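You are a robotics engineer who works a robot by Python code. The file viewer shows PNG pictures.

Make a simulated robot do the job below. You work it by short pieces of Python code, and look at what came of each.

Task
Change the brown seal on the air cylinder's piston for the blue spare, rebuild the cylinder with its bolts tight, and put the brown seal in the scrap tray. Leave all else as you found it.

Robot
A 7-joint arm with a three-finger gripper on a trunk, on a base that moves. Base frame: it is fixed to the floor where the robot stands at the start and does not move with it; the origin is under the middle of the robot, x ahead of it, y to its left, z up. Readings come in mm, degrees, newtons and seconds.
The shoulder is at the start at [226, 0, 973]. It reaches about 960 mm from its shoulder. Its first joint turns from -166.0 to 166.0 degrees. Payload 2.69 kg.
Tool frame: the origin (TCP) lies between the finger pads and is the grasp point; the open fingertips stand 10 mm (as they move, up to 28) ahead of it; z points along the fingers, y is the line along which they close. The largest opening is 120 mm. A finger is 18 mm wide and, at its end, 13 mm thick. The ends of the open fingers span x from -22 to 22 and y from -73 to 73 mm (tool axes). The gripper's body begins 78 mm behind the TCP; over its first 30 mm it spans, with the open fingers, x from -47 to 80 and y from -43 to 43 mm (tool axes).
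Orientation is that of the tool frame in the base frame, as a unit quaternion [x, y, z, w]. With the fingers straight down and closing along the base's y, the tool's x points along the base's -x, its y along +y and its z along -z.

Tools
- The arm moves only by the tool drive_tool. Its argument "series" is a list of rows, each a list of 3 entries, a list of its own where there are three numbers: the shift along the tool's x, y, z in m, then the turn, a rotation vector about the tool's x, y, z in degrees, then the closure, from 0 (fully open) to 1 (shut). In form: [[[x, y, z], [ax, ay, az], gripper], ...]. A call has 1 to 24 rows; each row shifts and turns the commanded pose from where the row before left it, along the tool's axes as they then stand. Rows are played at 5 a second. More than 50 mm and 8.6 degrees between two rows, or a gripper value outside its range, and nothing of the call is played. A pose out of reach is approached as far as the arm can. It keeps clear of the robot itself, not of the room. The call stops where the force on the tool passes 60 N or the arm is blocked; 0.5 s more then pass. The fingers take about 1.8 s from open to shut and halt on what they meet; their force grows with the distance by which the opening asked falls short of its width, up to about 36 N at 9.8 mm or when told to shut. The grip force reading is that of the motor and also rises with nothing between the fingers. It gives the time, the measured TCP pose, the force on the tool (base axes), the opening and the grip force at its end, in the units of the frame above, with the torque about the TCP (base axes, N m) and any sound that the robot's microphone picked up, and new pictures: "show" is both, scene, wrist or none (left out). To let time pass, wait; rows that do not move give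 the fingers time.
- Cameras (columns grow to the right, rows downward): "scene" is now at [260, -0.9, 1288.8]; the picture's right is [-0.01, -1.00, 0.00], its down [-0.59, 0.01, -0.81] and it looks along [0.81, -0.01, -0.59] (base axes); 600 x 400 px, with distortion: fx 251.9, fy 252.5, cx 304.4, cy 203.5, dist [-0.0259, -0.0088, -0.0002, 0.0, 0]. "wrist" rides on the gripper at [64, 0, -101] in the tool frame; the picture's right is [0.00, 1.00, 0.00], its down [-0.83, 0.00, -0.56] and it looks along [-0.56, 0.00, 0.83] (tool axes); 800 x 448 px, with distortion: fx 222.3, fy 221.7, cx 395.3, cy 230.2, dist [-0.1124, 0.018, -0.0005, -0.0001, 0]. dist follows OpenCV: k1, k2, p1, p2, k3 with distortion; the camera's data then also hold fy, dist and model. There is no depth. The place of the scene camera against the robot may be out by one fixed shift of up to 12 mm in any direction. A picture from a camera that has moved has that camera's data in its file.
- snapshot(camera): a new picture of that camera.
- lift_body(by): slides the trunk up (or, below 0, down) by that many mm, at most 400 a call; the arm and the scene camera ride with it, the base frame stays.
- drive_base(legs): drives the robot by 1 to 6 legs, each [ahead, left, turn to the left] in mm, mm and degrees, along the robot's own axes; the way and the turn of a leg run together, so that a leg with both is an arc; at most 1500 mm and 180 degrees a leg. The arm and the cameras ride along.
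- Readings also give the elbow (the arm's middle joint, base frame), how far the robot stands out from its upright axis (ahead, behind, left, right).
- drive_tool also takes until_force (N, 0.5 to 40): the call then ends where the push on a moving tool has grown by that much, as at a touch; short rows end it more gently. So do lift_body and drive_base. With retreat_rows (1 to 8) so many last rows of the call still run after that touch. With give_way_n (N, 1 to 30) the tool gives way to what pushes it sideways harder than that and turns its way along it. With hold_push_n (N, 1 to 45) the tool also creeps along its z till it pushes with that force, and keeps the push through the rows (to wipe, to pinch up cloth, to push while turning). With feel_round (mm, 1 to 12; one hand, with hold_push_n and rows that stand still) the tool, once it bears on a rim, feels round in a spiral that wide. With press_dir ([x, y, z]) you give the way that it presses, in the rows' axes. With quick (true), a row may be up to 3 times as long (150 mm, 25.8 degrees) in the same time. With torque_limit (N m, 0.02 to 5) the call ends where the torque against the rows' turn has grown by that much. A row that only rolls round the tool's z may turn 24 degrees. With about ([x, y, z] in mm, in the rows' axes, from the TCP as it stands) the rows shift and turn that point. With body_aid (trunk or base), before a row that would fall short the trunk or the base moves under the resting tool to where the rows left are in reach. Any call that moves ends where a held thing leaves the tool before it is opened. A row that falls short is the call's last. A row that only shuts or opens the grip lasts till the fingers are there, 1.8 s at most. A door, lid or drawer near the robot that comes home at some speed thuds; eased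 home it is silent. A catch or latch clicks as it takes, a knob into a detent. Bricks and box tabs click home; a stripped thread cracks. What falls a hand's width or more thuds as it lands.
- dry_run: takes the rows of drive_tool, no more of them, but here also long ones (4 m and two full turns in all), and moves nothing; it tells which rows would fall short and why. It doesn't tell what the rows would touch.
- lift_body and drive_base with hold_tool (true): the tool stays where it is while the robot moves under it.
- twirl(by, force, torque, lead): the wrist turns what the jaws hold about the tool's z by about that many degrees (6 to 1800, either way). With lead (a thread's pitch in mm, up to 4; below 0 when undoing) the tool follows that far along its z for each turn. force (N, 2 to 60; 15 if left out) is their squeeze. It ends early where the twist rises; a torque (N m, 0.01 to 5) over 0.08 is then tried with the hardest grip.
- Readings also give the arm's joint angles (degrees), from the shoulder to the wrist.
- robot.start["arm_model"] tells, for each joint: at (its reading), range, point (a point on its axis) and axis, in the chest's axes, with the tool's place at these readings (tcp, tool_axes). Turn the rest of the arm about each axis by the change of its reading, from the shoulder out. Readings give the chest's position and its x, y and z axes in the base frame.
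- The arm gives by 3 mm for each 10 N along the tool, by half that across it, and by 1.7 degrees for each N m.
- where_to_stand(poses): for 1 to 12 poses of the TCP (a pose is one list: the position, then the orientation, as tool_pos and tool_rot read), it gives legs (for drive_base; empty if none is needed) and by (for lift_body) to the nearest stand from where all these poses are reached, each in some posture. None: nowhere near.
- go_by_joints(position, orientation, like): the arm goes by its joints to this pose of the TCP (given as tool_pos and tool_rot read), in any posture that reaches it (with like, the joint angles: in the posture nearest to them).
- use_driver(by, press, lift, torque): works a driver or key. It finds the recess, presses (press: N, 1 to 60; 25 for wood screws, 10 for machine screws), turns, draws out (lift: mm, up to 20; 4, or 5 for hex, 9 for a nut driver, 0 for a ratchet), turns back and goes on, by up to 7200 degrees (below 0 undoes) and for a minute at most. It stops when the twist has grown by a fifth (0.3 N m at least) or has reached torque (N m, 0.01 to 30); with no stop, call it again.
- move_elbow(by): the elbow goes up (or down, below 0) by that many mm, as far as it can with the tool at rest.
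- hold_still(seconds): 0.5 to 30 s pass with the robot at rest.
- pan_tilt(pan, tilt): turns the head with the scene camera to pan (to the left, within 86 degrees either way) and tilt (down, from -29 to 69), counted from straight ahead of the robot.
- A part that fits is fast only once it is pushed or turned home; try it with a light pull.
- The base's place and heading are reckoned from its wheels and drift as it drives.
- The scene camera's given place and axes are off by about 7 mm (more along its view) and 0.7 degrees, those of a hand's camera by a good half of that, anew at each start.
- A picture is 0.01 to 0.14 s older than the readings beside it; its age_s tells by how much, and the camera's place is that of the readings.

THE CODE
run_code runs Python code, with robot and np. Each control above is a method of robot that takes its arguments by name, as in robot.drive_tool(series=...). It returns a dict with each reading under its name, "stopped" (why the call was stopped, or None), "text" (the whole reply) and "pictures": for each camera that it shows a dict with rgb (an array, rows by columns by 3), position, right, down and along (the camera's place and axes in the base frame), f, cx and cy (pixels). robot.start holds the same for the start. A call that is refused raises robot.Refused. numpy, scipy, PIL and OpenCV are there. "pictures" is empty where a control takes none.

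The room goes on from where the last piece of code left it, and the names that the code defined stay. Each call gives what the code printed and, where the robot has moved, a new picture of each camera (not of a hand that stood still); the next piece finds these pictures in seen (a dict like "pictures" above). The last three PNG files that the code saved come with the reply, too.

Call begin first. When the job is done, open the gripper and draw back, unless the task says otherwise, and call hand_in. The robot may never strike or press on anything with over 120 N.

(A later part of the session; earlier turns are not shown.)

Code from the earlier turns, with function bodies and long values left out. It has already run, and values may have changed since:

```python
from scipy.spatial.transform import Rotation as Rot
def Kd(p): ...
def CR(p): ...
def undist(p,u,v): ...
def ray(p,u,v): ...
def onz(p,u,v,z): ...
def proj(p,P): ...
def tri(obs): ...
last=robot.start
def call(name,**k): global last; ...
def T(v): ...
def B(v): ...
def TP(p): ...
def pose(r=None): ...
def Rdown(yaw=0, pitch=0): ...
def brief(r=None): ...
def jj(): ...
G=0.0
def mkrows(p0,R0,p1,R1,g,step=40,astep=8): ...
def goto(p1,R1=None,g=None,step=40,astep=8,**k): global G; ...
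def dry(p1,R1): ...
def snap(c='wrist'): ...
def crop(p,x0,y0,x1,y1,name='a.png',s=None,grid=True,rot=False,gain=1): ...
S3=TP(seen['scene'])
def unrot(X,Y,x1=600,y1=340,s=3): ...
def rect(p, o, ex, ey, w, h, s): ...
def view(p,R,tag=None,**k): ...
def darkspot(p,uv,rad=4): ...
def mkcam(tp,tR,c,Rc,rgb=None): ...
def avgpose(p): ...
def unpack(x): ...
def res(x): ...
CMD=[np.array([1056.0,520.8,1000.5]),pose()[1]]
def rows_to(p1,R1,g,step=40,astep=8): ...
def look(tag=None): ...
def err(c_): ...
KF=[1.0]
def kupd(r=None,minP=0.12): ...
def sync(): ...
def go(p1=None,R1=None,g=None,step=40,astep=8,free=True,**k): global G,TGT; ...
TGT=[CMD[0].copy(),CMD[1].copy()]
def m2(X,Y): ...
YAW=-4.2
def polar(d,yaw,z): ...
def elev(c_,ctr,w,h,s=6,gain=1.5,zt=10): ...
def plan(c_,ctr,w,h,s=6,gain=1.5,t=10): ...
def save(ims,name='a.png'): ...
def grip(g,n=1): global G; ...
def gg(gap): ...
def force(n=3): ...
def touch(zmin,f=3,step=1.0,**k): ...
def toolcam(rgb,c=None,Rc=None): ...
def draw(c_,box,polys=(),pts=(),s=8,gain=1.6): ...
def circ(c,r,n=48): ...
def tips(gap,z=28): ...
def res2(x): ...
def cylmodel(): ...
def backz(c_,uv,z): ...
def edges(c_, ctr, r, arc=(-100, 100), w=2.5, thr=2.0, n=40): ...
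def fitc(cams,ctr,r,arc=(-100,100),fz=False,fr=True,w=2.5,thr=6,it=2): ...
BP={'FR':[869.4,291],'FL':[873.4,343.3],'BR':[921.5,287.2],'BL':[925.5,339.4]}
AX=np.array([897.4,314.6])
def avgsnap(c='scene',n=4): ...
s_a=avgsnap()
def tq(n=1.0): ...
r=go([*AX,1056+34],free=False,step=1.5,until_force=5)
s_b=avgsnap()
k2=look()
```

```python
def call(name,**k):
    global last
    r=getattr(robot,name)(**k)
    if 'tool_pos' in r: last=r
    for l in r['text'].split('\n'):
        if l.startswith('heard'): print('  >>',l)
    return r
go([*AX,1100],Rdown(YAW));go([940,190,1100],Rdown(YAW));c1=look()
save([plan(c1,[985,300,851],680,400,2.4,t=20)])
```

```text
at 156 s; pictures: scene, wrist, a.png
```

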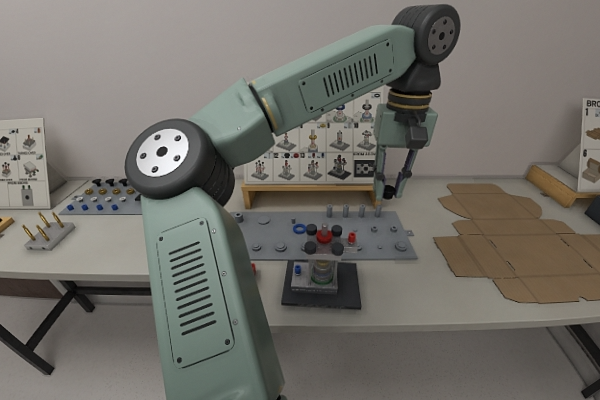

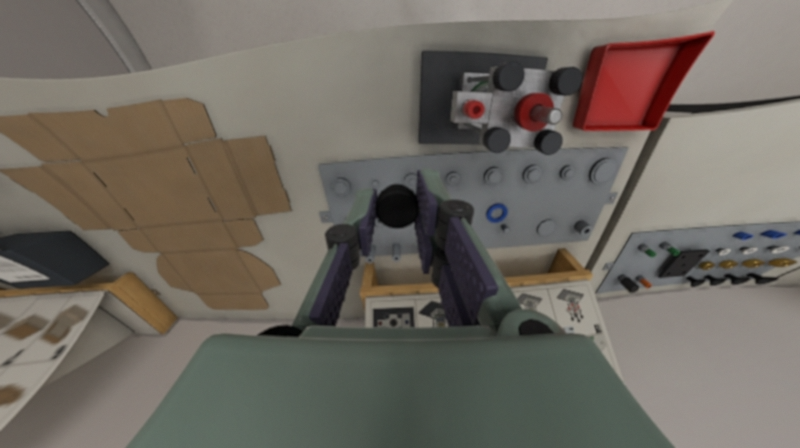

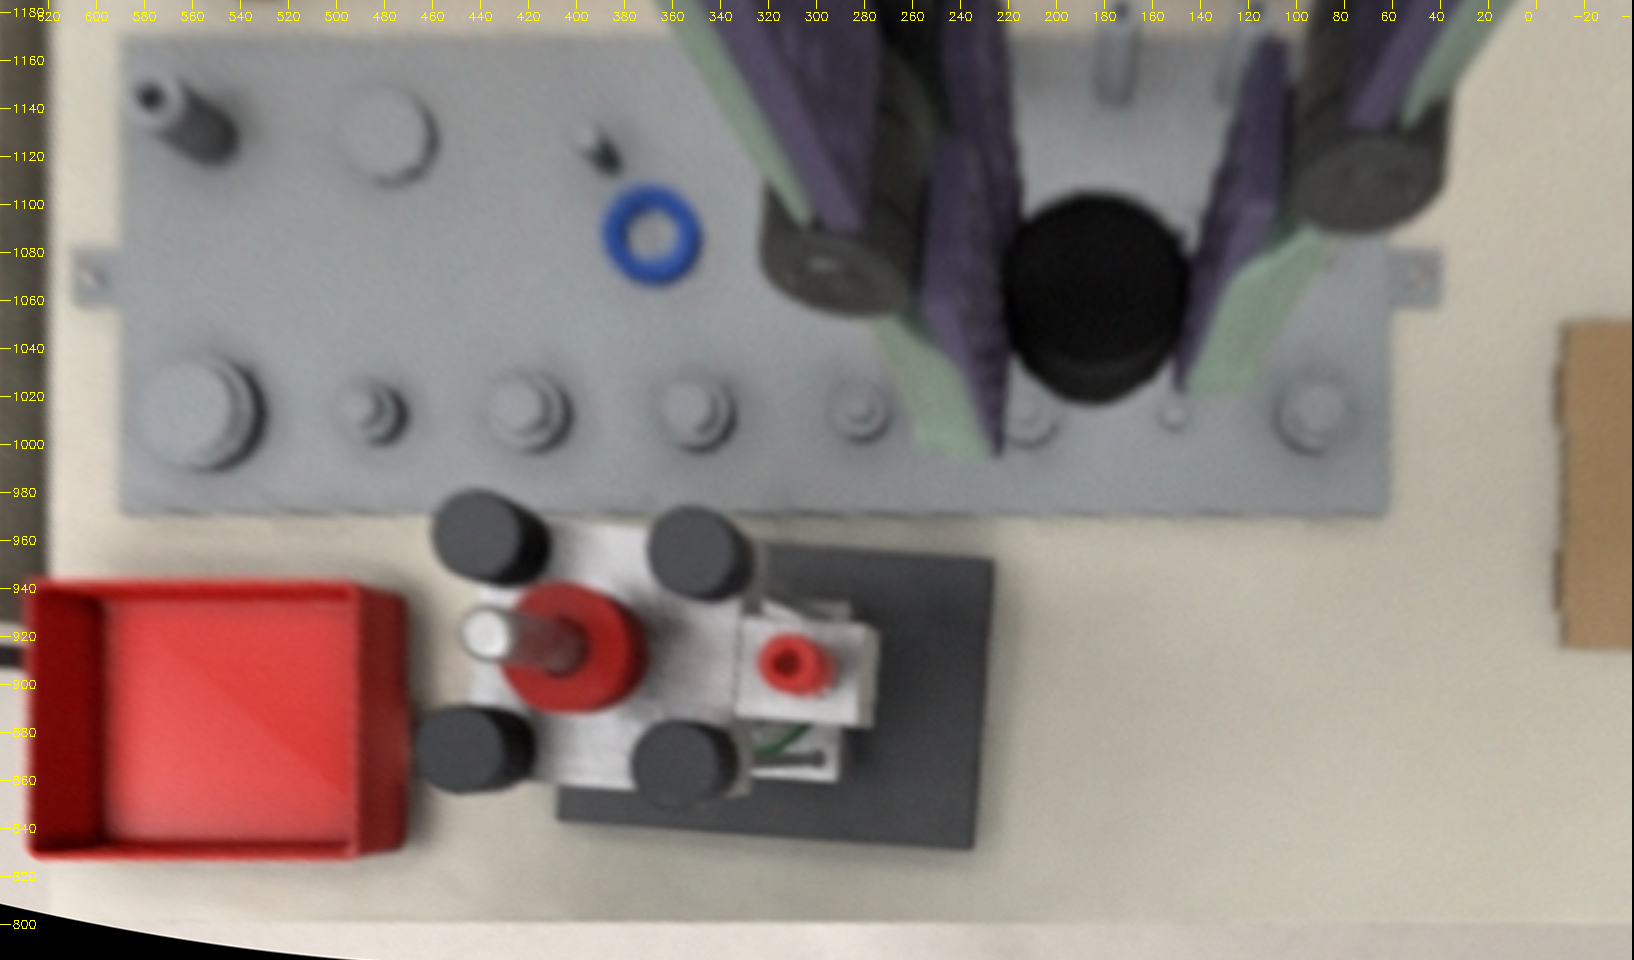

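```python
PARK={}
def setdown(name,xy,zexp,R,opengap,f=2.5,up=45):
    go([*xy,zexp+25],R);go([*xy,zexp+6],R,step=10)
    r=touch(zexp-5,f=f,step=1.0)
    if not r['stopped']: print('NO TOUCH');brief();return False
    pz=pose()[0];F=tq(0.5);print('down',pz,F)
    h=look()
    grip(gg(last['finger_gap']+3));grip(gg(opengap),2)
    o=look()
    PARK[name]=dict(xy=np.array(xy,float),z=pz[2],R=R,held=h,open=o)
    go([*xy,pz[2]+up],R,step=15)
    PARK[name]['above']=look()
    return True
setdown('knob',[940,30],882.5,Rdown(YAW),42)
d=PARK['knob'];save([draw(d[k],(340,130,460,270),s=4.5,gain=1.7) for k in ['held','open','above']])
```

```text
STOP stopped in row 11: the force on the tool changed by as much as was asked; the commanded pose now lies on the row's line, as far along as the tool got
down [940.25  30.19 880.3 ] ([0.2, -0.57, -0.1], [0.009, 0.003, 0.01])
at 166 s; pictures: scene, wrist, a.png
```

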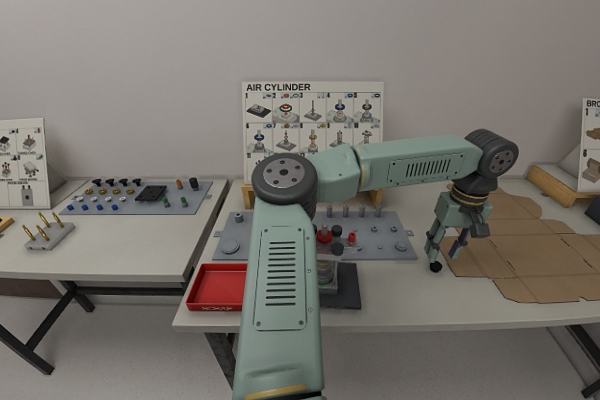

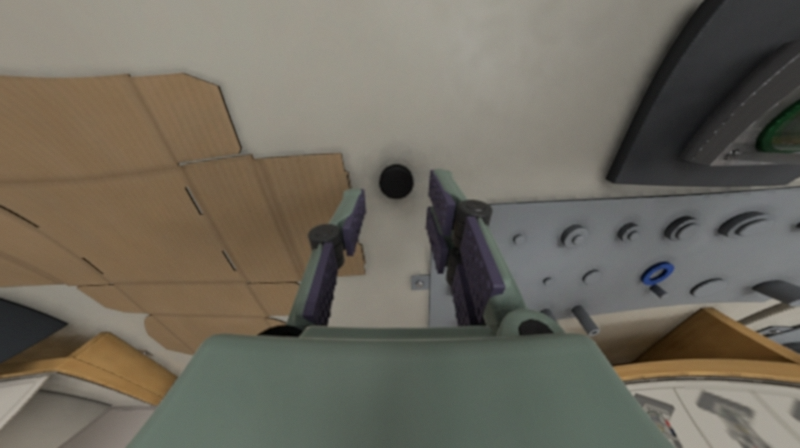

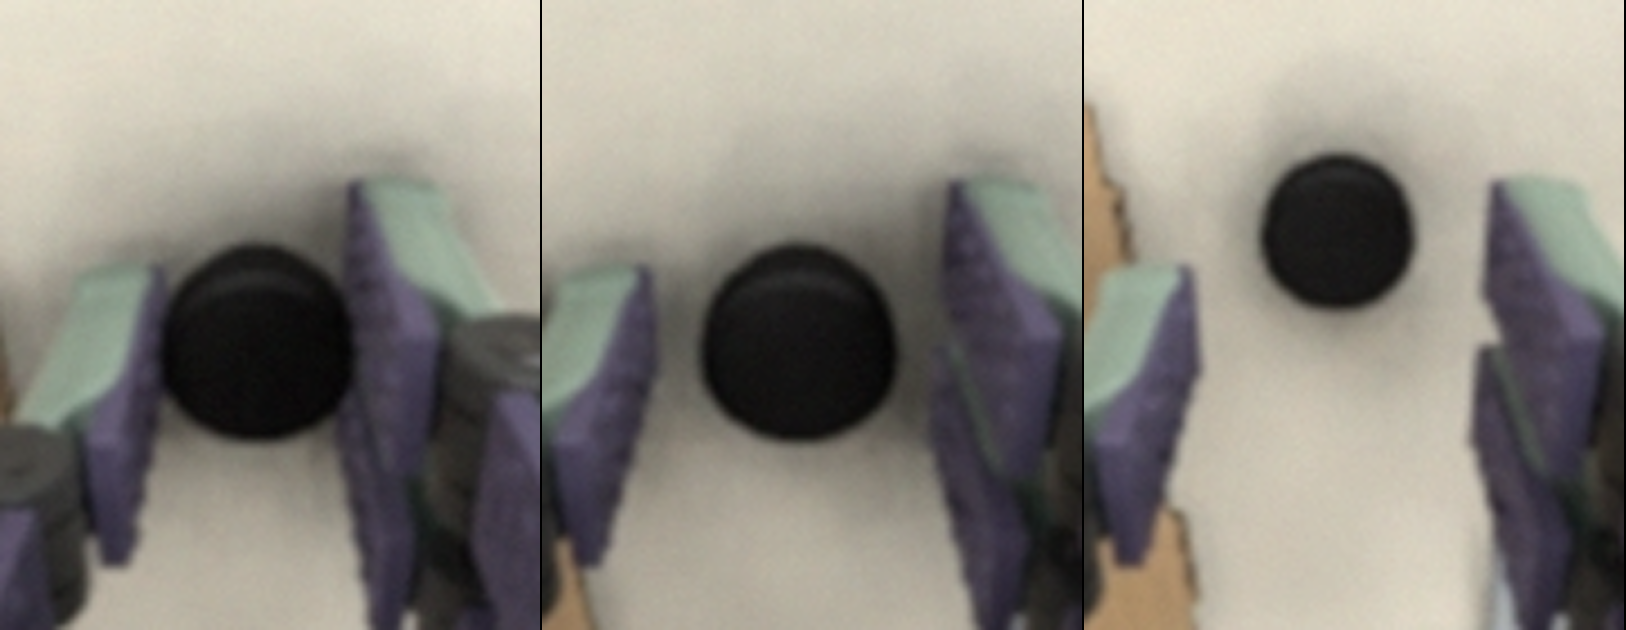

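```python
jj()
r=call('move_elbow',by=100);jj();brief();print(r['text'][-300:])
```

```text
j [-9.5, 105.8, 86.6, 90.7, 74.2, 93.2, 101.9] elbow [ 859.14  381.47 1132.1 ] trunk [-609.0, 4.0]
   j [-7.8, 122.7, 104.3, 90.7, 56.7, 77.6, 109.4] elbow [ 818.76  367.28 1217.9 ] trunk [-609.0, 4.0]
t 167.3 pos [941.05  31.54 924.9 ] z [0.002, 0.0, -1.0] yaw -4.3 F [ 0.39  0.99 -0.4 ] T [-0.01 -0.01 -0.02] gap 41.5 gf 0.0 stop None
4, 72.9, 1217.9]
trunk travel left (down, up): [-609.0, 4.0]
robot x, y, heading: [388.6, 246.7, -19.6]
stands out: [705.0, 306.0, 306.0, 372.0]
chest position: [506.2, 202.7, 1032.5]
chest axes: [[0.9427, -0.3336, -0.0002], [0.3336, 0.9427, -0.0001], [0.0002, 0.0, 1.0]]
head pan, tilt: [-0.5, 35.8]
at 167 s; pictures: scene, wrist
```

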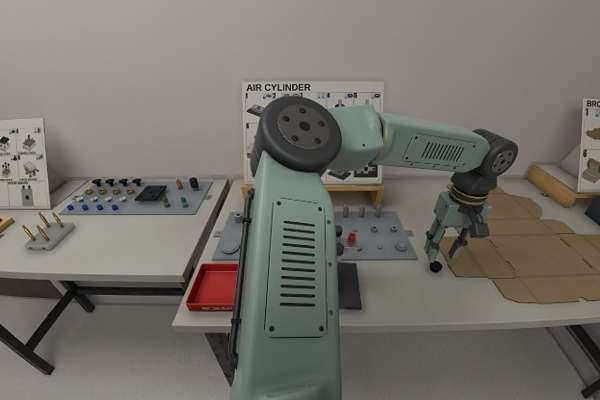

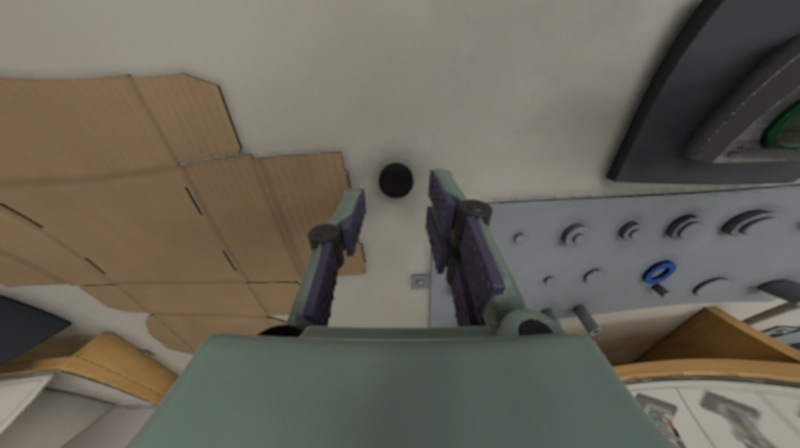

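```python
def elbow_up(zmin=1200):
    ez=last['elbow'][2]
    if ez<zmin: call('move_elbow',by=float(zmin+15-ez))
go([940,30,1100],Rdown(YAW));go([*AX,1100],Rdown(YAW),g=gg(38));a=look()
go([*AX,1070]);b=look()
go([*AX,1042],step=10,until_force=3);c_=look()
print('ring',fitc([c1,a,b,c_],[*AX,1008],14.5,fz=True,arc=[(-110,-40),(40,110)]))
print('rodtop',tri([(c1,555,116)]+[(k2,397,183)]))
save([draw(q,(350,130,450,260),[circ([*AX,1008],14.5),circ([*AX,1036],5)],s=5.5,gain=1.7) for q in [a,b,c_]])
r=touch(1028,f=2.5);brief();print(tq())
```

```text
ring (array([ 897.21,  313.86, 1007.27]), 15.12, 0.16, 319)
rodtop (array([ 895.69,  314.7 , 1030.53]), [1.47, 1.47])
STOP stopped in row 12: the force on the tool changed by as much as was asked; the commanded pose now lies on the row's line, as far along as the tool got
t 177.3 pos [ 896.82  316.41 1031.6 ] z [0.002, -0.002, -1.0] yaw -4.4 F [ 0.07 -0.5  -0.2 ] T [ 0.01 -0.01 -0.03] gap 37.6 gf 0.1 stop stopped in row 12: the force on the tool changed by as much as was asked; the commanded pose now lies on the row's line, as far along as the tool got
([0.01, -0.32, -0.7], [0.041, 0.004, 0.0])
at 178 s; pictures: scene, wrist, a.png
```

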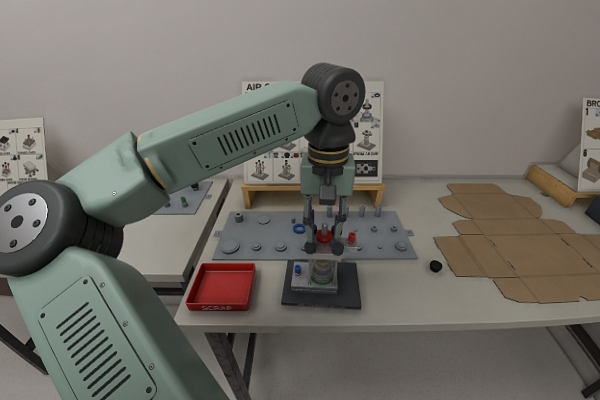

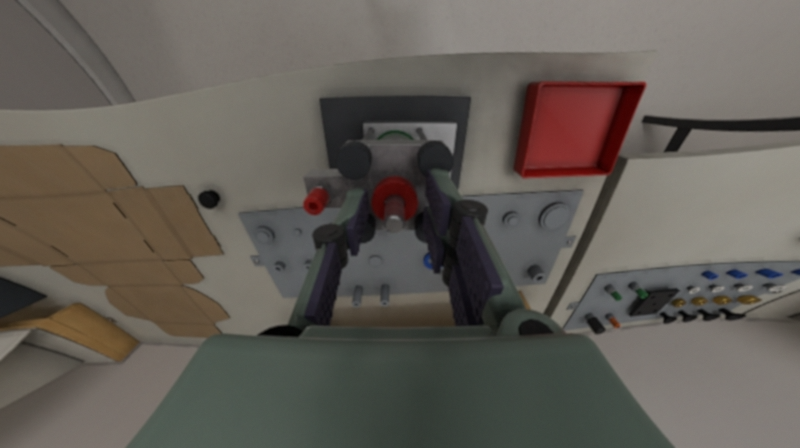

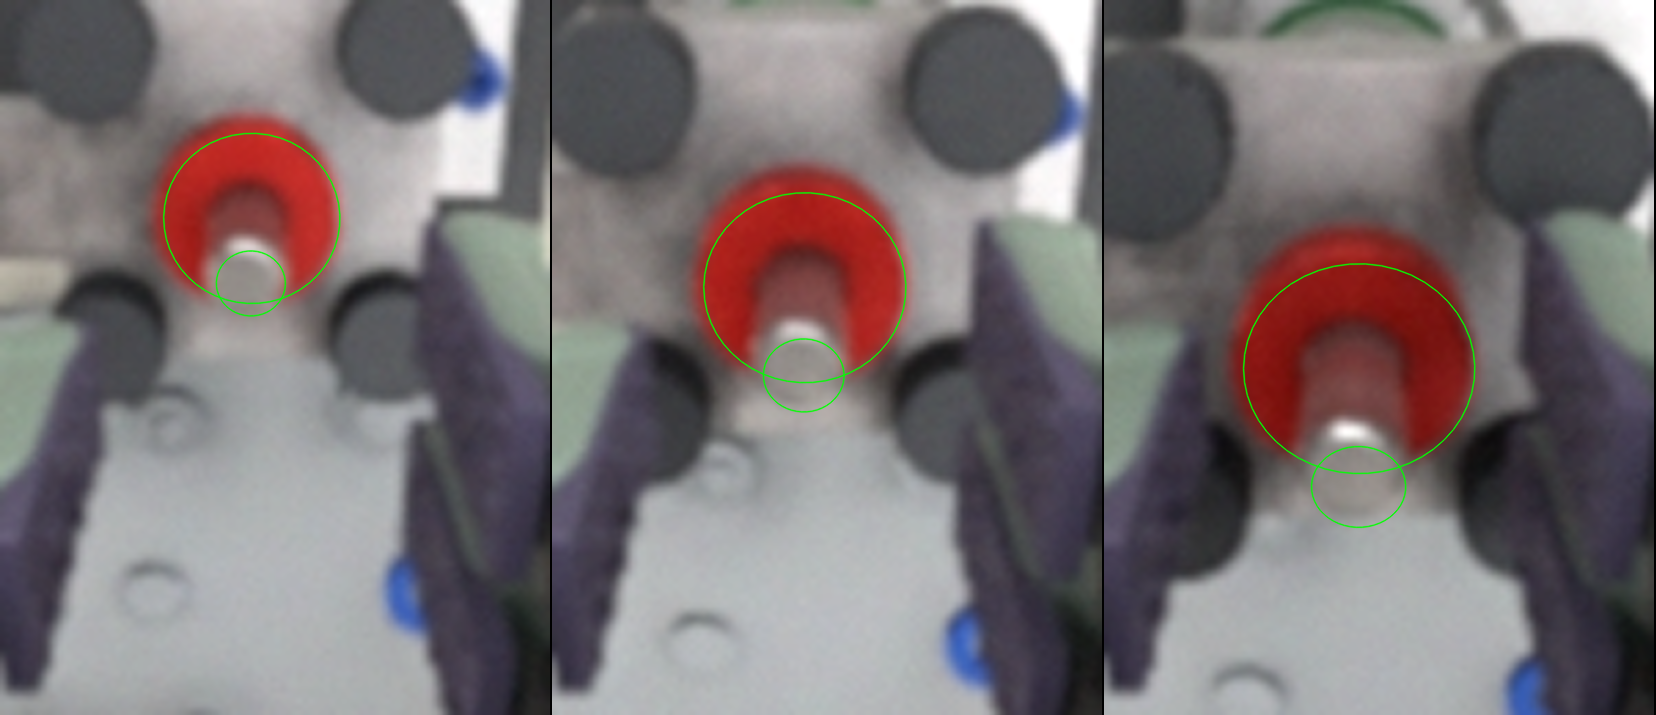

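```python
def go(p1=None,R1=None,g=None,step=40,astep=8,free=True,quiet=False,**k):
    global G,TGT
    if g is not None: G=g
    if p1 is None:p1=TGT[0]
    if R1 is None:R1=TGT[1]
    p1=np.array(p1,float);TGT=[p1,R1];p0,R0=CMD[0].copy(),CMD[1].copy()
    rows=rows_to(p1,R1,G,step,astep)
    while rows:
        r=call('drive_tool',series=rows[:24],**k); rows=rows[24:]
        if r['stopped']:
            if not quiet: print('STOP',r['stopped'][:110])
            pm,Rm_=pose();d=p1-p0;L=np.linalg.norm(d);rv=Rot.from_matrix(R1@R0.T).as_rotvec();A=np.linalg.norm(rv)
            CMD[0]=p0+d*((pm-p0)@d)/L**2 if L>1.5 else p1.copy()
            CMD[1]=Rot.from_rotvec(rv*(Rot.from_matrix(Rm_@R0.T).as_rotvec()@rv)/A**2).as_matrix()@R0 if A>0.03 else R1
            KF[0]=max(KF[0],0.3)
            if np.linalg.norm(CMD[0]-pm)>3 : print('resync',CMD[0]-pm);sync()
            TGT=[CMD[0].copy(),CMD[1].copy() if A>0.03 else R1];return r
    CMD[0],CMD[1]=p1,R1
    pm,Rm_=pose()
    e=pm-p1;ea=np.degrees(Rot.from_matrix(Rm_@R1.T).as_rotvec())
    if np.linalg.norm(e)>3.5 or np.linalg.norm(ea)>1.2:
        print('OFF',e,ea)
        if free: sync()
    elif free: kupd()
    return r
def intool(c_,P): return c_['tR'].T@(np.array(P,float)-c_['tp'])
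AX=np.array([897.3,314.1])
for z in [1040,1036,1034]:
    go([*AX,z]);print(pose()[0])
a=look();f=fitc(a,[*AX,1007.3],15,arc=[(-110,-40),(40,110)]);print(f,intool(a,f[0]),err(a))
```

```text
[ 896.45  312.67 1040.4 ]
[ 897.61  312.98 1037.4 ]
[ 896.26  314.41 1034.  ]
(array([ 896.34,  314.15, 1007.3 ]), 15.04, 0.13, 80) [ 0.57  0.25 26.72] (array([-0.09, -0.29,  0.02]), array([-0.05,  0.09, -0.01]))
at 181 s; pictures: scene, wrist
```

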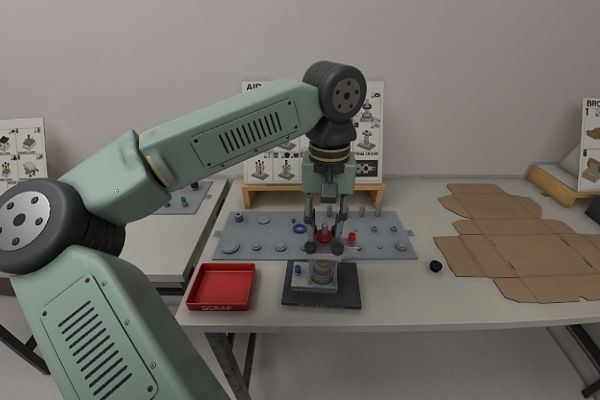

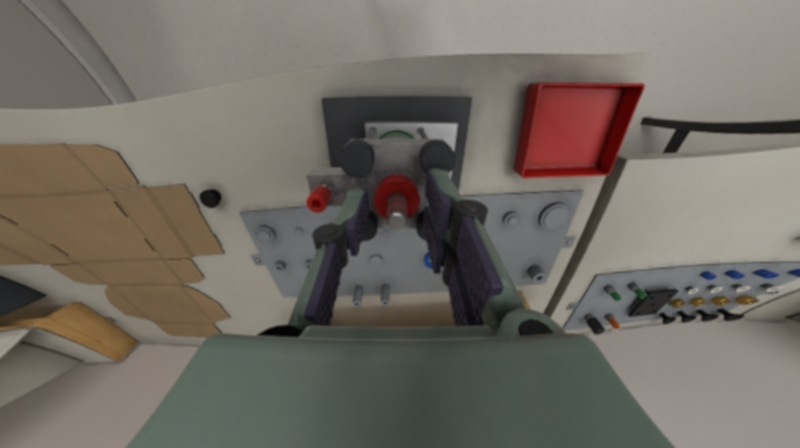

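```python
go([*AX,1032.3],free=False);print(pose()[0],tq(0.5))
grip(gg(33));grip(gg(21),2);brief();print(tq());h0=look()
RING_Z=pose()[0][2]
r=go([*AX,1032.3+10],step=1,until_force=14,free=False);brief();print(tq());h1=look()
save([draw(q,(340,130,460,260),s=5.5,gain=1.7) for q in [h0,h1]])
```

```text
[ 897.34  313.73 1031.5 ] ([-0.22, -0.29, 0.5], [-0.032, -0.001, -0.02])
t 183.2 pos [ 897.41  313.55 1031.6 ] z [-0.002, 0.002, -1.0] yaw -4.3 F [ 0.11 -0.6  -0.6 ] T [ 0.04 -0.02 -0.04] gap 29.8 gf 29.3 stop None
([0.62, -2.65, 1.1], [0.048, -0.015, -0.03])
  >> heard: pop
t 186.9 pos [ 897.96  314.7  1041.7 ] z [-0.002, -0.0, -1.0] yaw -4.3 F [ 0.01 -0.63 -1.2 ] T [0.01 0.   0.01] gap 29.8 gf 29.3 stop None
([0.12, 0.26, -0.6], [0.006, 0.044, 0.01])
at 188 s; pictures: scene, wrist, a.png
```

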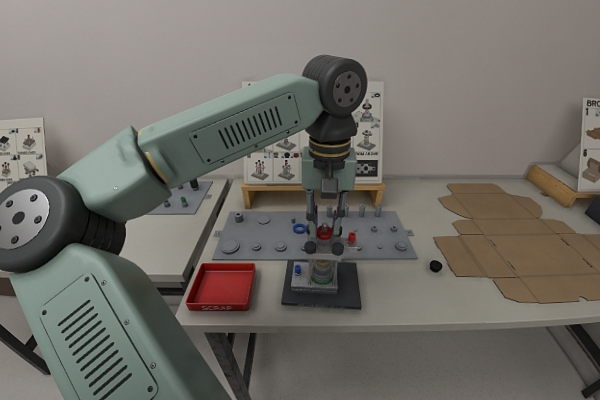

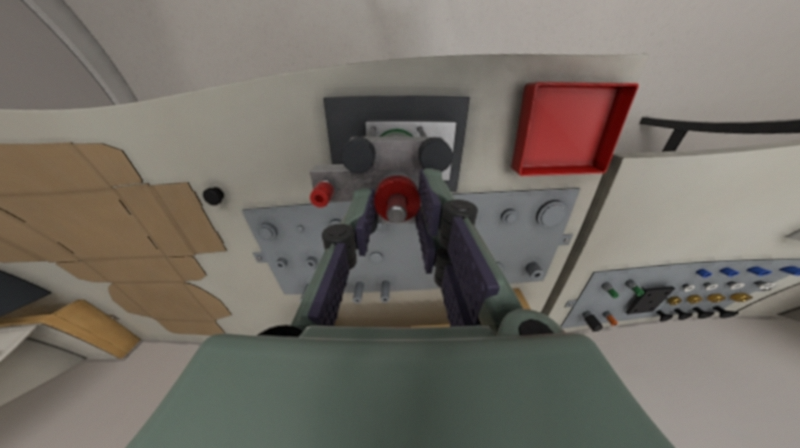

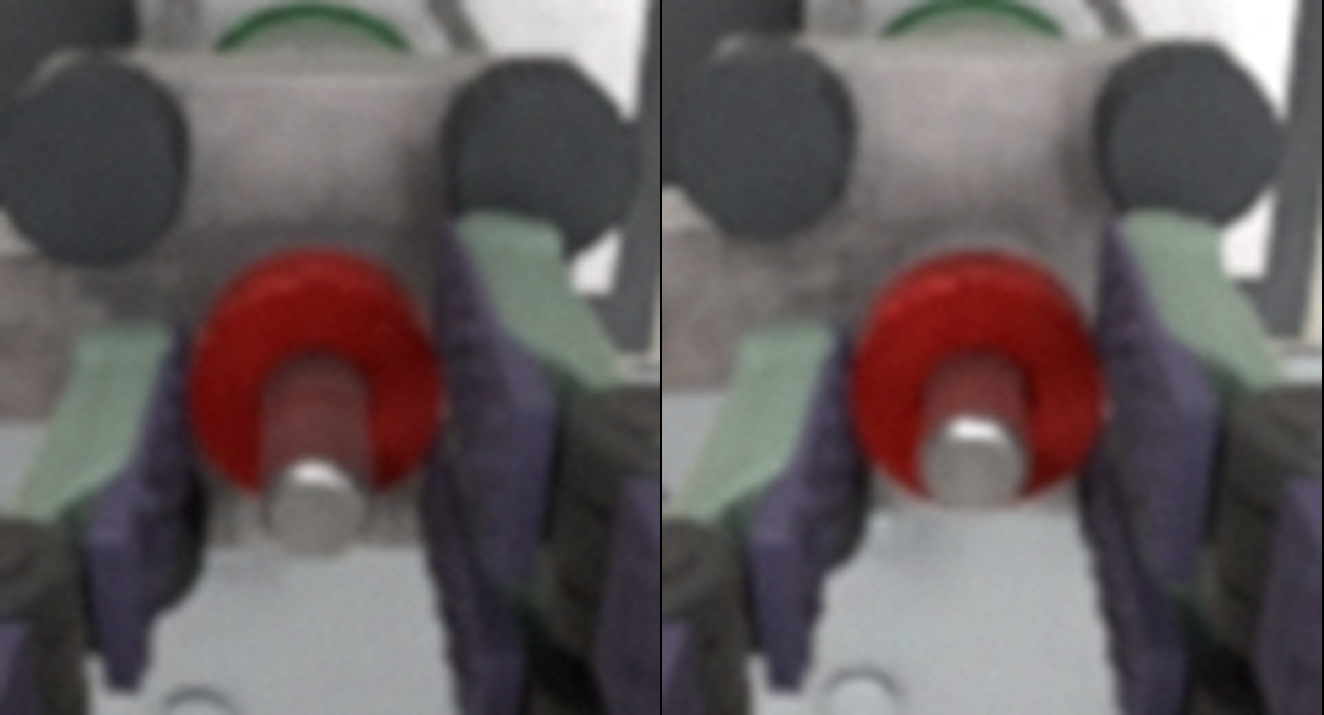

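```python
r=go([*AX,1085],step=3,until_force=5,free=False);brief()
if not r['stopped']:
    go([*AX,1100]);go([940,95,1100]);go([940,95,980]);elbow_up()
    setdown('ring',[940,95],885,Rdown(YAW),44);jj()
    d=PARK['ring'];save([draw(d[k],(340,130,460,270),s=4.5,gain=1.7) for k in ['held','open','above']])
```

```text
t 191.8 pos [ 898.17  314.98 1083.7 ] z [-0.002, -0.0, -1.0] yaw -4.3 F [ 0.07 -0.5   0.  ] T [ 0.01 -0.01  0.  ] gap 29.8 gf 29.3 stop None
STOP stopped in row 10: the force on the tool changed by as much as was asked; the commanded pose now lies on the r
down [939.7   95.56 884.6 ] ([0.29, -0.53, -0.6], [0.019, 0.007, 0.03])
   j [-20.0, 109.8, 86.9, 98.4, 69.9, 90.2, 105.2] elbow [ 839.08  441.73 1154.8 ] trunk [-607.0, 6.0]
at 205 s; pictures: scene, wrist, a.png
```

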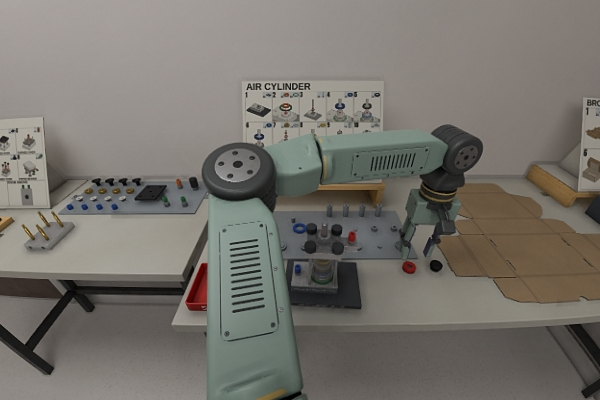

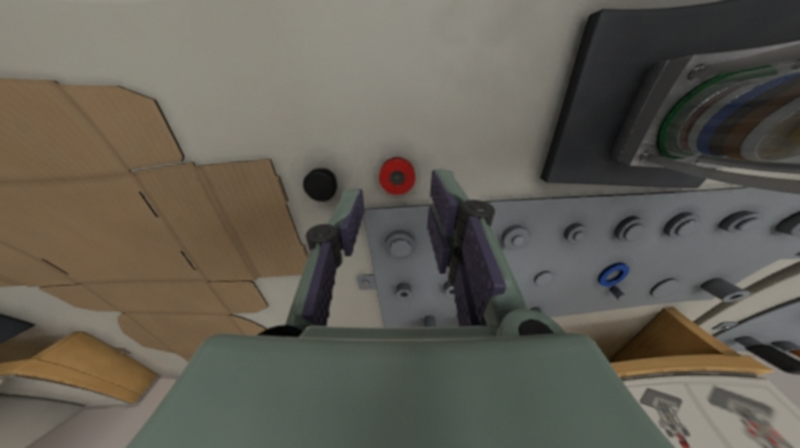

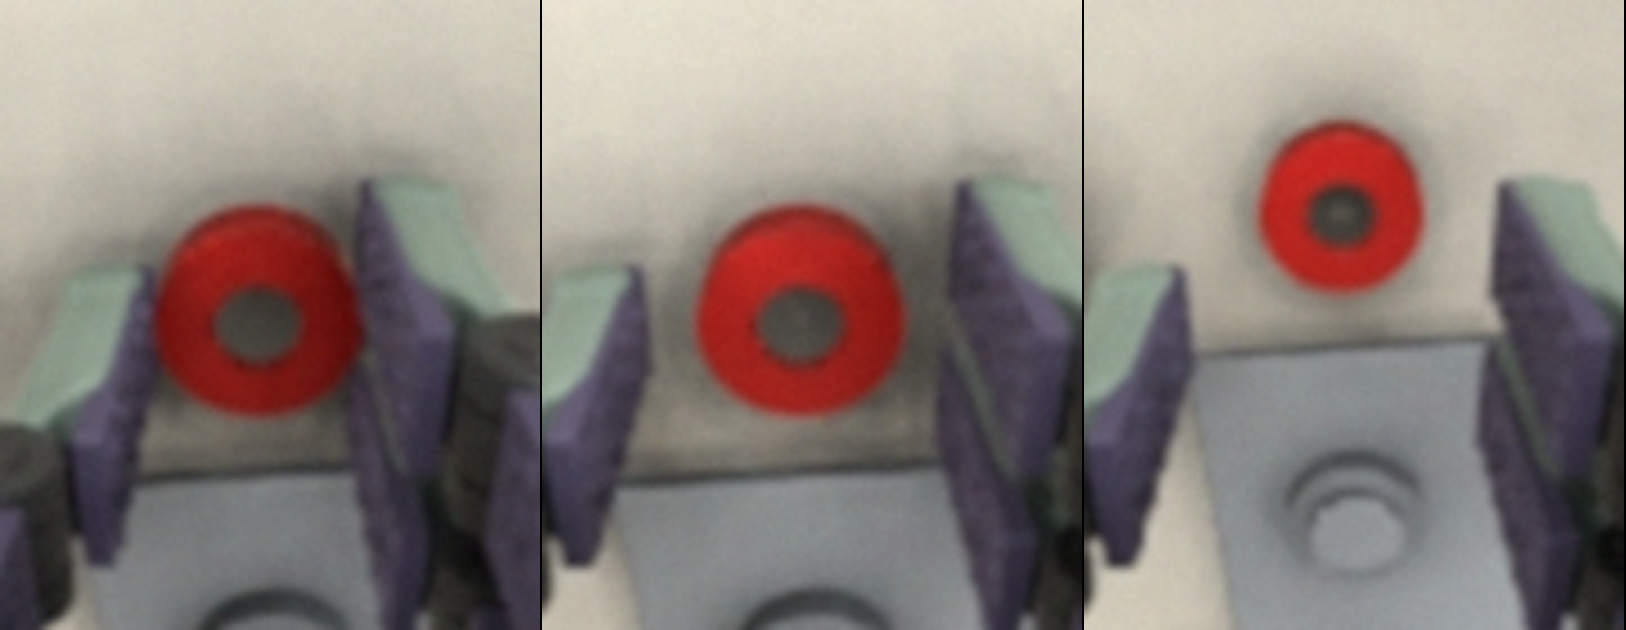

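```python
go([940,95,1100]);go([*AX,1100],Rdown(YAW),g=gg(34));a=look();go([*AX,1075]);b=look()
cams=[a,b]
for k in BP:
    f=fitc(cams,[*BP[k],1002.3],10.5,arc=(-80,80));print(k,f)
print('boss',fitc(cams,[*AX,1002],11,arc=[(-120,-50),(50,120)],fz=False))
BC={'FR':(-26.1,-26.1),'FL':(-26.1,26.1),'BR':(26.1,-26.1),'BL':(26.1,26.1)}
def clear(k,psi,gap=28):
    a_=np.radians(psi);ey=np.array([-np.sin(a_),np.cos(a_)]);ex=np.array([-np.cos(a_),-np.sin(a_)])
    obst=[((0,0),11,13),((0,0),6,18),((0,-54),8.5,14)]+[(BC[j],10.3,13) for j in BC if j!=k]
    m=1e9
    for c0,r0,th in obst:
        d=np.array(c0)-BC[k];x,y=d@ex,d@ey
        for xl,yl,yh in [(9,-gap/2-th,-gap/2),(22,gap/2,gap/2+th)]:
            m=min(m,np.hypot(max(abs(x)-xl,0),max(yl-y,y-yh,0))-r0)
    return m
for k in BC:
    print(k,' '.join('%d:%.0f'%(p_,clear(k,p_)) for p_ in range(-50,290,10)))
save([draw(q,(320,110,470,260),[circ([*AX,1002],11)],s=5.5,gain=1.7) for q in [a,b]])
```

```text
FR (array([ 870.63,  290.75, 1002.3 ]), 10.14, 0.29, 76)
FL (array([ 873.52,  342.11, 1002.3 ]), 10.75, 0.18, 79)
BR (array([ 923.22,  288.17, 1002.3 ]), 8.32, 0.22, 60)
BL (array([ 925.26,  337.54, 1002.3 ]), 9.89, 0.2, 40)
boss (array([ 897.43,  312.1 , 1002.  ]), 9.7, 0.12, 146)
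FR -50:-1 -40:-1 -30:-2 -20:-5 -10:-8 0:-7 10:-3 20:0 30:1 40:2 50:1 60:0 70:2 80:6 90:6 100:2 110:-2 120:-2 130:-1 140:-1 150:-2 160:-2 170:0 180:-4 190:-4 200:-1 210:1 220:2 230:1 240:0 250:-2 260:-6 270:-7 280:-8
FL -50:7 -40:9 -30:13 -20:13 -10:10 0:6 10:2 20:-2 30:-2 40:-1 50:-1 60:-2 70:-2 80:2 90:6 100:10 110:13 120:13 130:9 140:7 150:3 160:0 170:-3 180:-7 190:-8 200:-5 210:-2 220:-1 230:-1 240:-2 250:-5 260:-8 270:-7 280:-3
BR -50:1 -40:2 -30:1 -20:0 -10:-3 0:-7 10:-8 20:-5 30:-2 40:-1 50:-1 60:-2 70:-5 80:-8 90:-7 100:-6 110:-2 120:0 130:1 140:2 150:1 160:-1 170:-4 180:-4 190:0 200:-2 210:-2 220:-1 230:-1 240:-2 250:-2 260:2 270:6 280:6
BL -50:-1 -40:-1 -30:-2 -20:-2 -10:2 0:6 10:10 20:13 30:13 40:9 50:7 60:3 70:0 80:-3 90:-7 100:-8 110:-5 120:-2 130:-1 140:-1 150:-2 160:-5 170:-8 180:-7 190:-3 200:0 210:3 220:7 230:9 240:13 250:13 260:10 270:6 280:2
at 210 s; pictures: scene, wrist, a.png
```

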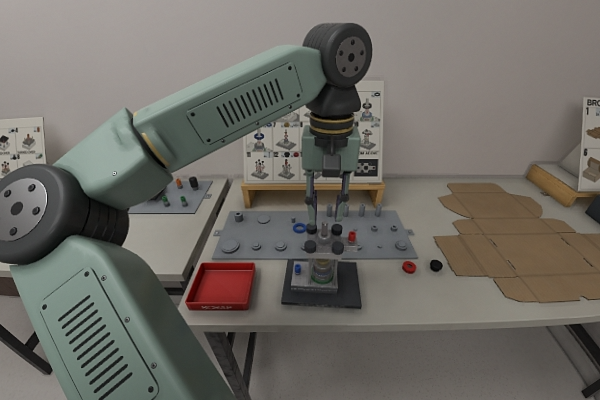

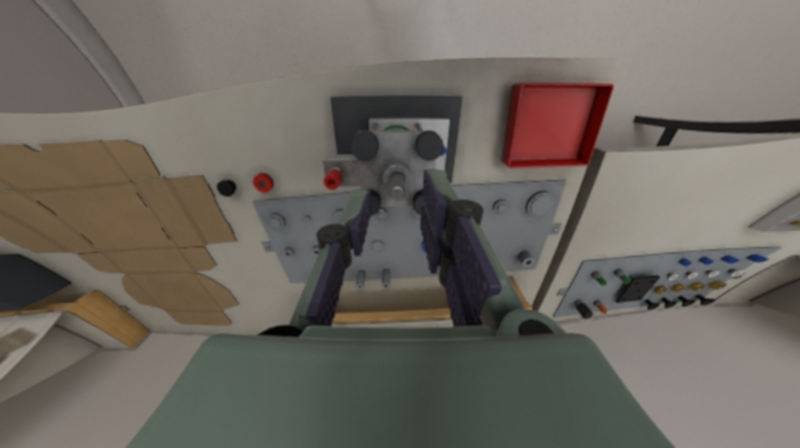

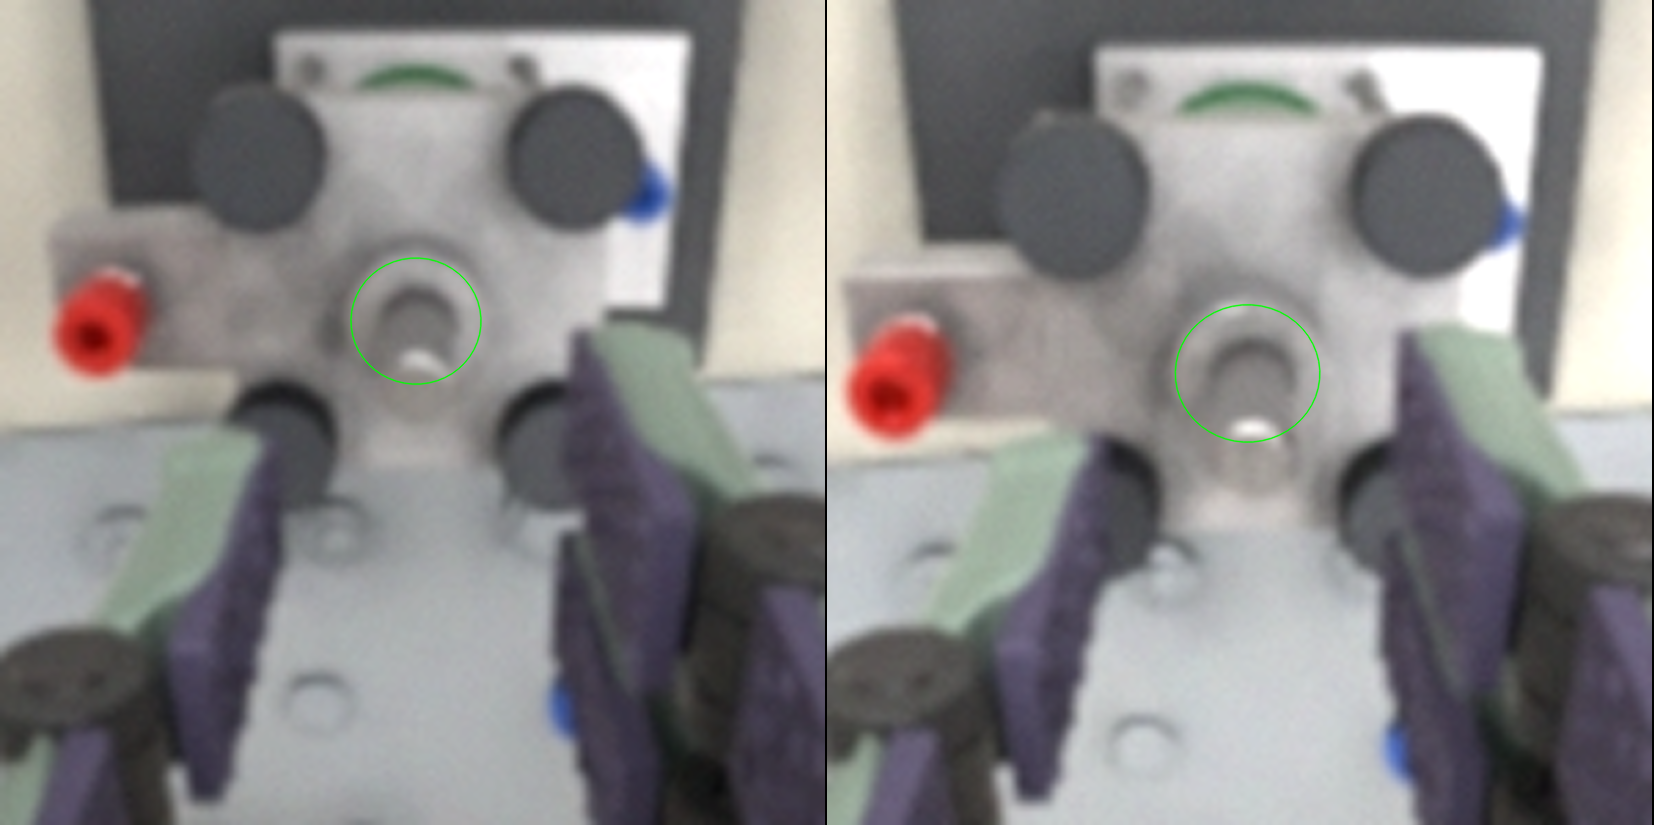

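```python
Rz=lambda a:np.array([[np.cos(np.radians(a)),-np.sin(np.radians(a))],[np.sin(np.radians(a)),np.cos(np.radians(a))]])
AXB=np.array([897.4,314.4])
BW={k:AXB+Rz(YAW)@np.array(v) for k,v in BC.items()};print(BW)
go([*BW['FL'],1075],Rdown(YAW+115),g=gg(30));jj()
go([*BW['FL'],1045]);a=look();f=fitc(a,[*BW['FL'],1002.3],10.4,arc=(-100,100));print(f,intool(a,f[0]))
go([*BW['FL'],1024],step=4,until_force=3);r=touch(1012,f=2.5);brief()
b=look();z0=pose()[0][2];f=fitc(b,[*BW['FL'],1002.3],10.4,arc=(-100,100));print(f,intool(b,f[0]))
save([draw(q,(320,110,470,260),[circ([*BW['FL'],1002.3],10)],s=5.5,gain=1.7) for q in [a,b]])
```

```text
{'FR': array([869.46, 290.28]), 'FL': array([873.28, 342.34]), 'BR': array([921.52, 286.46]), 'BL': array([925.34, 338.52])}
   j [-64.8, 118.2, 61.7, 112.4, 52.5, 101.8, 10.2] elbow [ 671.2   625.21 1215.6 ] trunk [-607.0, 6.0]
(array([ 873.3 ,  342.75, 1002.3 ]), 10.63, 0.1, 40) [ 0.93 -1.05 41.28]
STOP stopped in row 9: the force on the tool changed by as much as was asked; the commanded pose now lies on the ro
t 218.0 pos [ 872.67  342.66 1016.9 ] z [0.0, 0.0, -1.0] yaw 110.7 F [-1.33 -0.15 -0.3 ] T [0.   0.02 0.  ] gap 29.4 gf 0.0 stop stopped in row 9: the force on the tool changed by as much as was asked; the commanded pose now lies on the row's line, as far along as the tool got
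(array([ 873.58,  342.24, 1002.3 ]), 10.56, 0.09, 40) [ 1.76 -0.75 14.76]
at 219 s; pictures: scene, wrist, a.png
```

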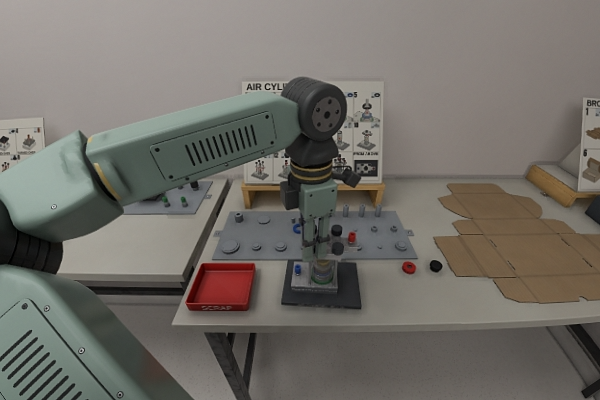

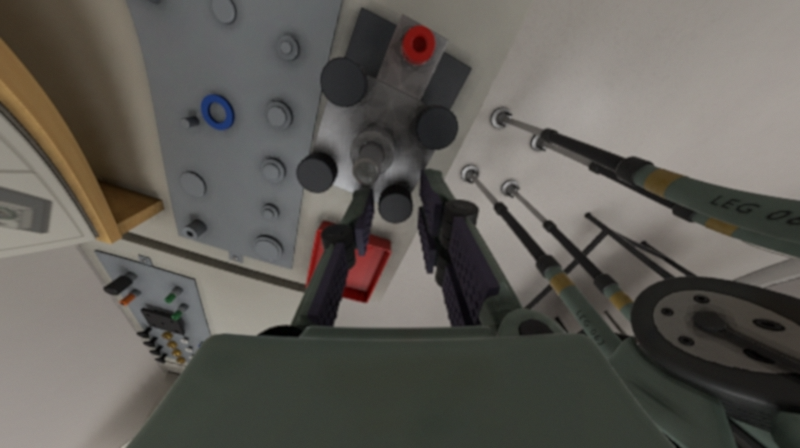

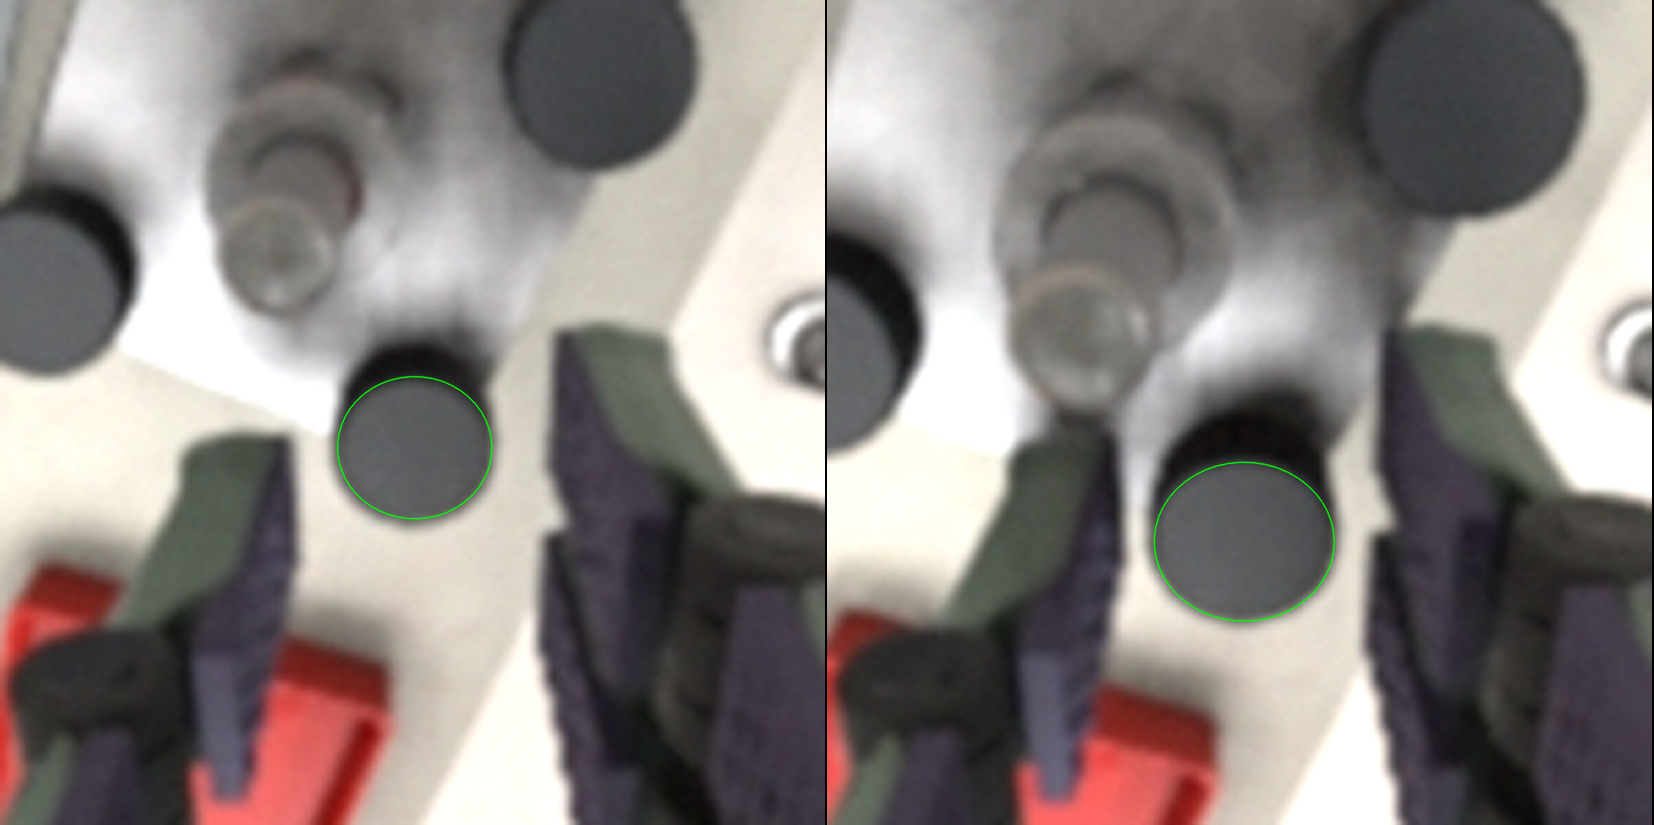

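```python
def rel(ctr,r,arc=(-100,100),**k):
    c_=look();f=fitc(c_,ctr,r,arc=arc,**k);return c_,f,f[0]-c_['tp']
p=np.array([*BW['FL'],1020.5])
for i in range(6):
    go(p,free=False);c_,f,d=rel([*BW['FL'],1002.3],10.5);print(i,'tgt',p,'meas',c_['tp'],'bolt',f[0],'bolt-tcp',d,err(c_)[1])
    if i>=2: p[:2]+=d[:2]
```

```text
0 tgt [ 873.28  342.34 1020.5 ] meas [ 873.19  343.1  1021.38] bolt [ 874.18  342.29 1002.3 ] bolt-tcp [  0.99  -0.81 -19.08] [-0.    0.   -0.14]
1 tgt [ 873.28  342.34 1020.5 ] meas [ 873.18  343.09 1021.38] bolt [ 874.21  342.25 1002.3 ] bolt-tcp [  1.02  -0.84 -19.08] [-0.01  0.   -0.14]
2 tgt [ 873.28  342.34 1020.5 ] meas [ 873.18  343.09 1021.38] bolt [ 874.17  342.28 1002.3 ] bolt-tcp [  0.99  -0.81 -19.08] [-0.01  0.   -0.14]
3 tgt [ 874.27  341.53 1020.5 ] meas [ 872.63  342.37 1020.98] bolt [ 872.79  342.33 1002.3 ] bolt-tcp [  0.16  -0.04 -18.68] [ 0.01 -0.05 -0.09]
4 tgt [ 874.43  341.49 1020.5 ] meas [ 872.61  342.41 1020.98] bolt [ 872.77  342.38 1002.3 ] bolt-tcp [  0.16  -0.03 -18.68] [ 0.01 -0.04 -0.09]
5 tgt [ 874.6   341.46 1020.5 ] meas [ 872.61  342.41 1020.98] bolt [ 872.74  342.37 1002.3 ] bolt-tcp [  0.14  -0.04 -18.68] [ 0.01 -0.04 -0.09]
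at 224 s; pictures: scene, wrist
```

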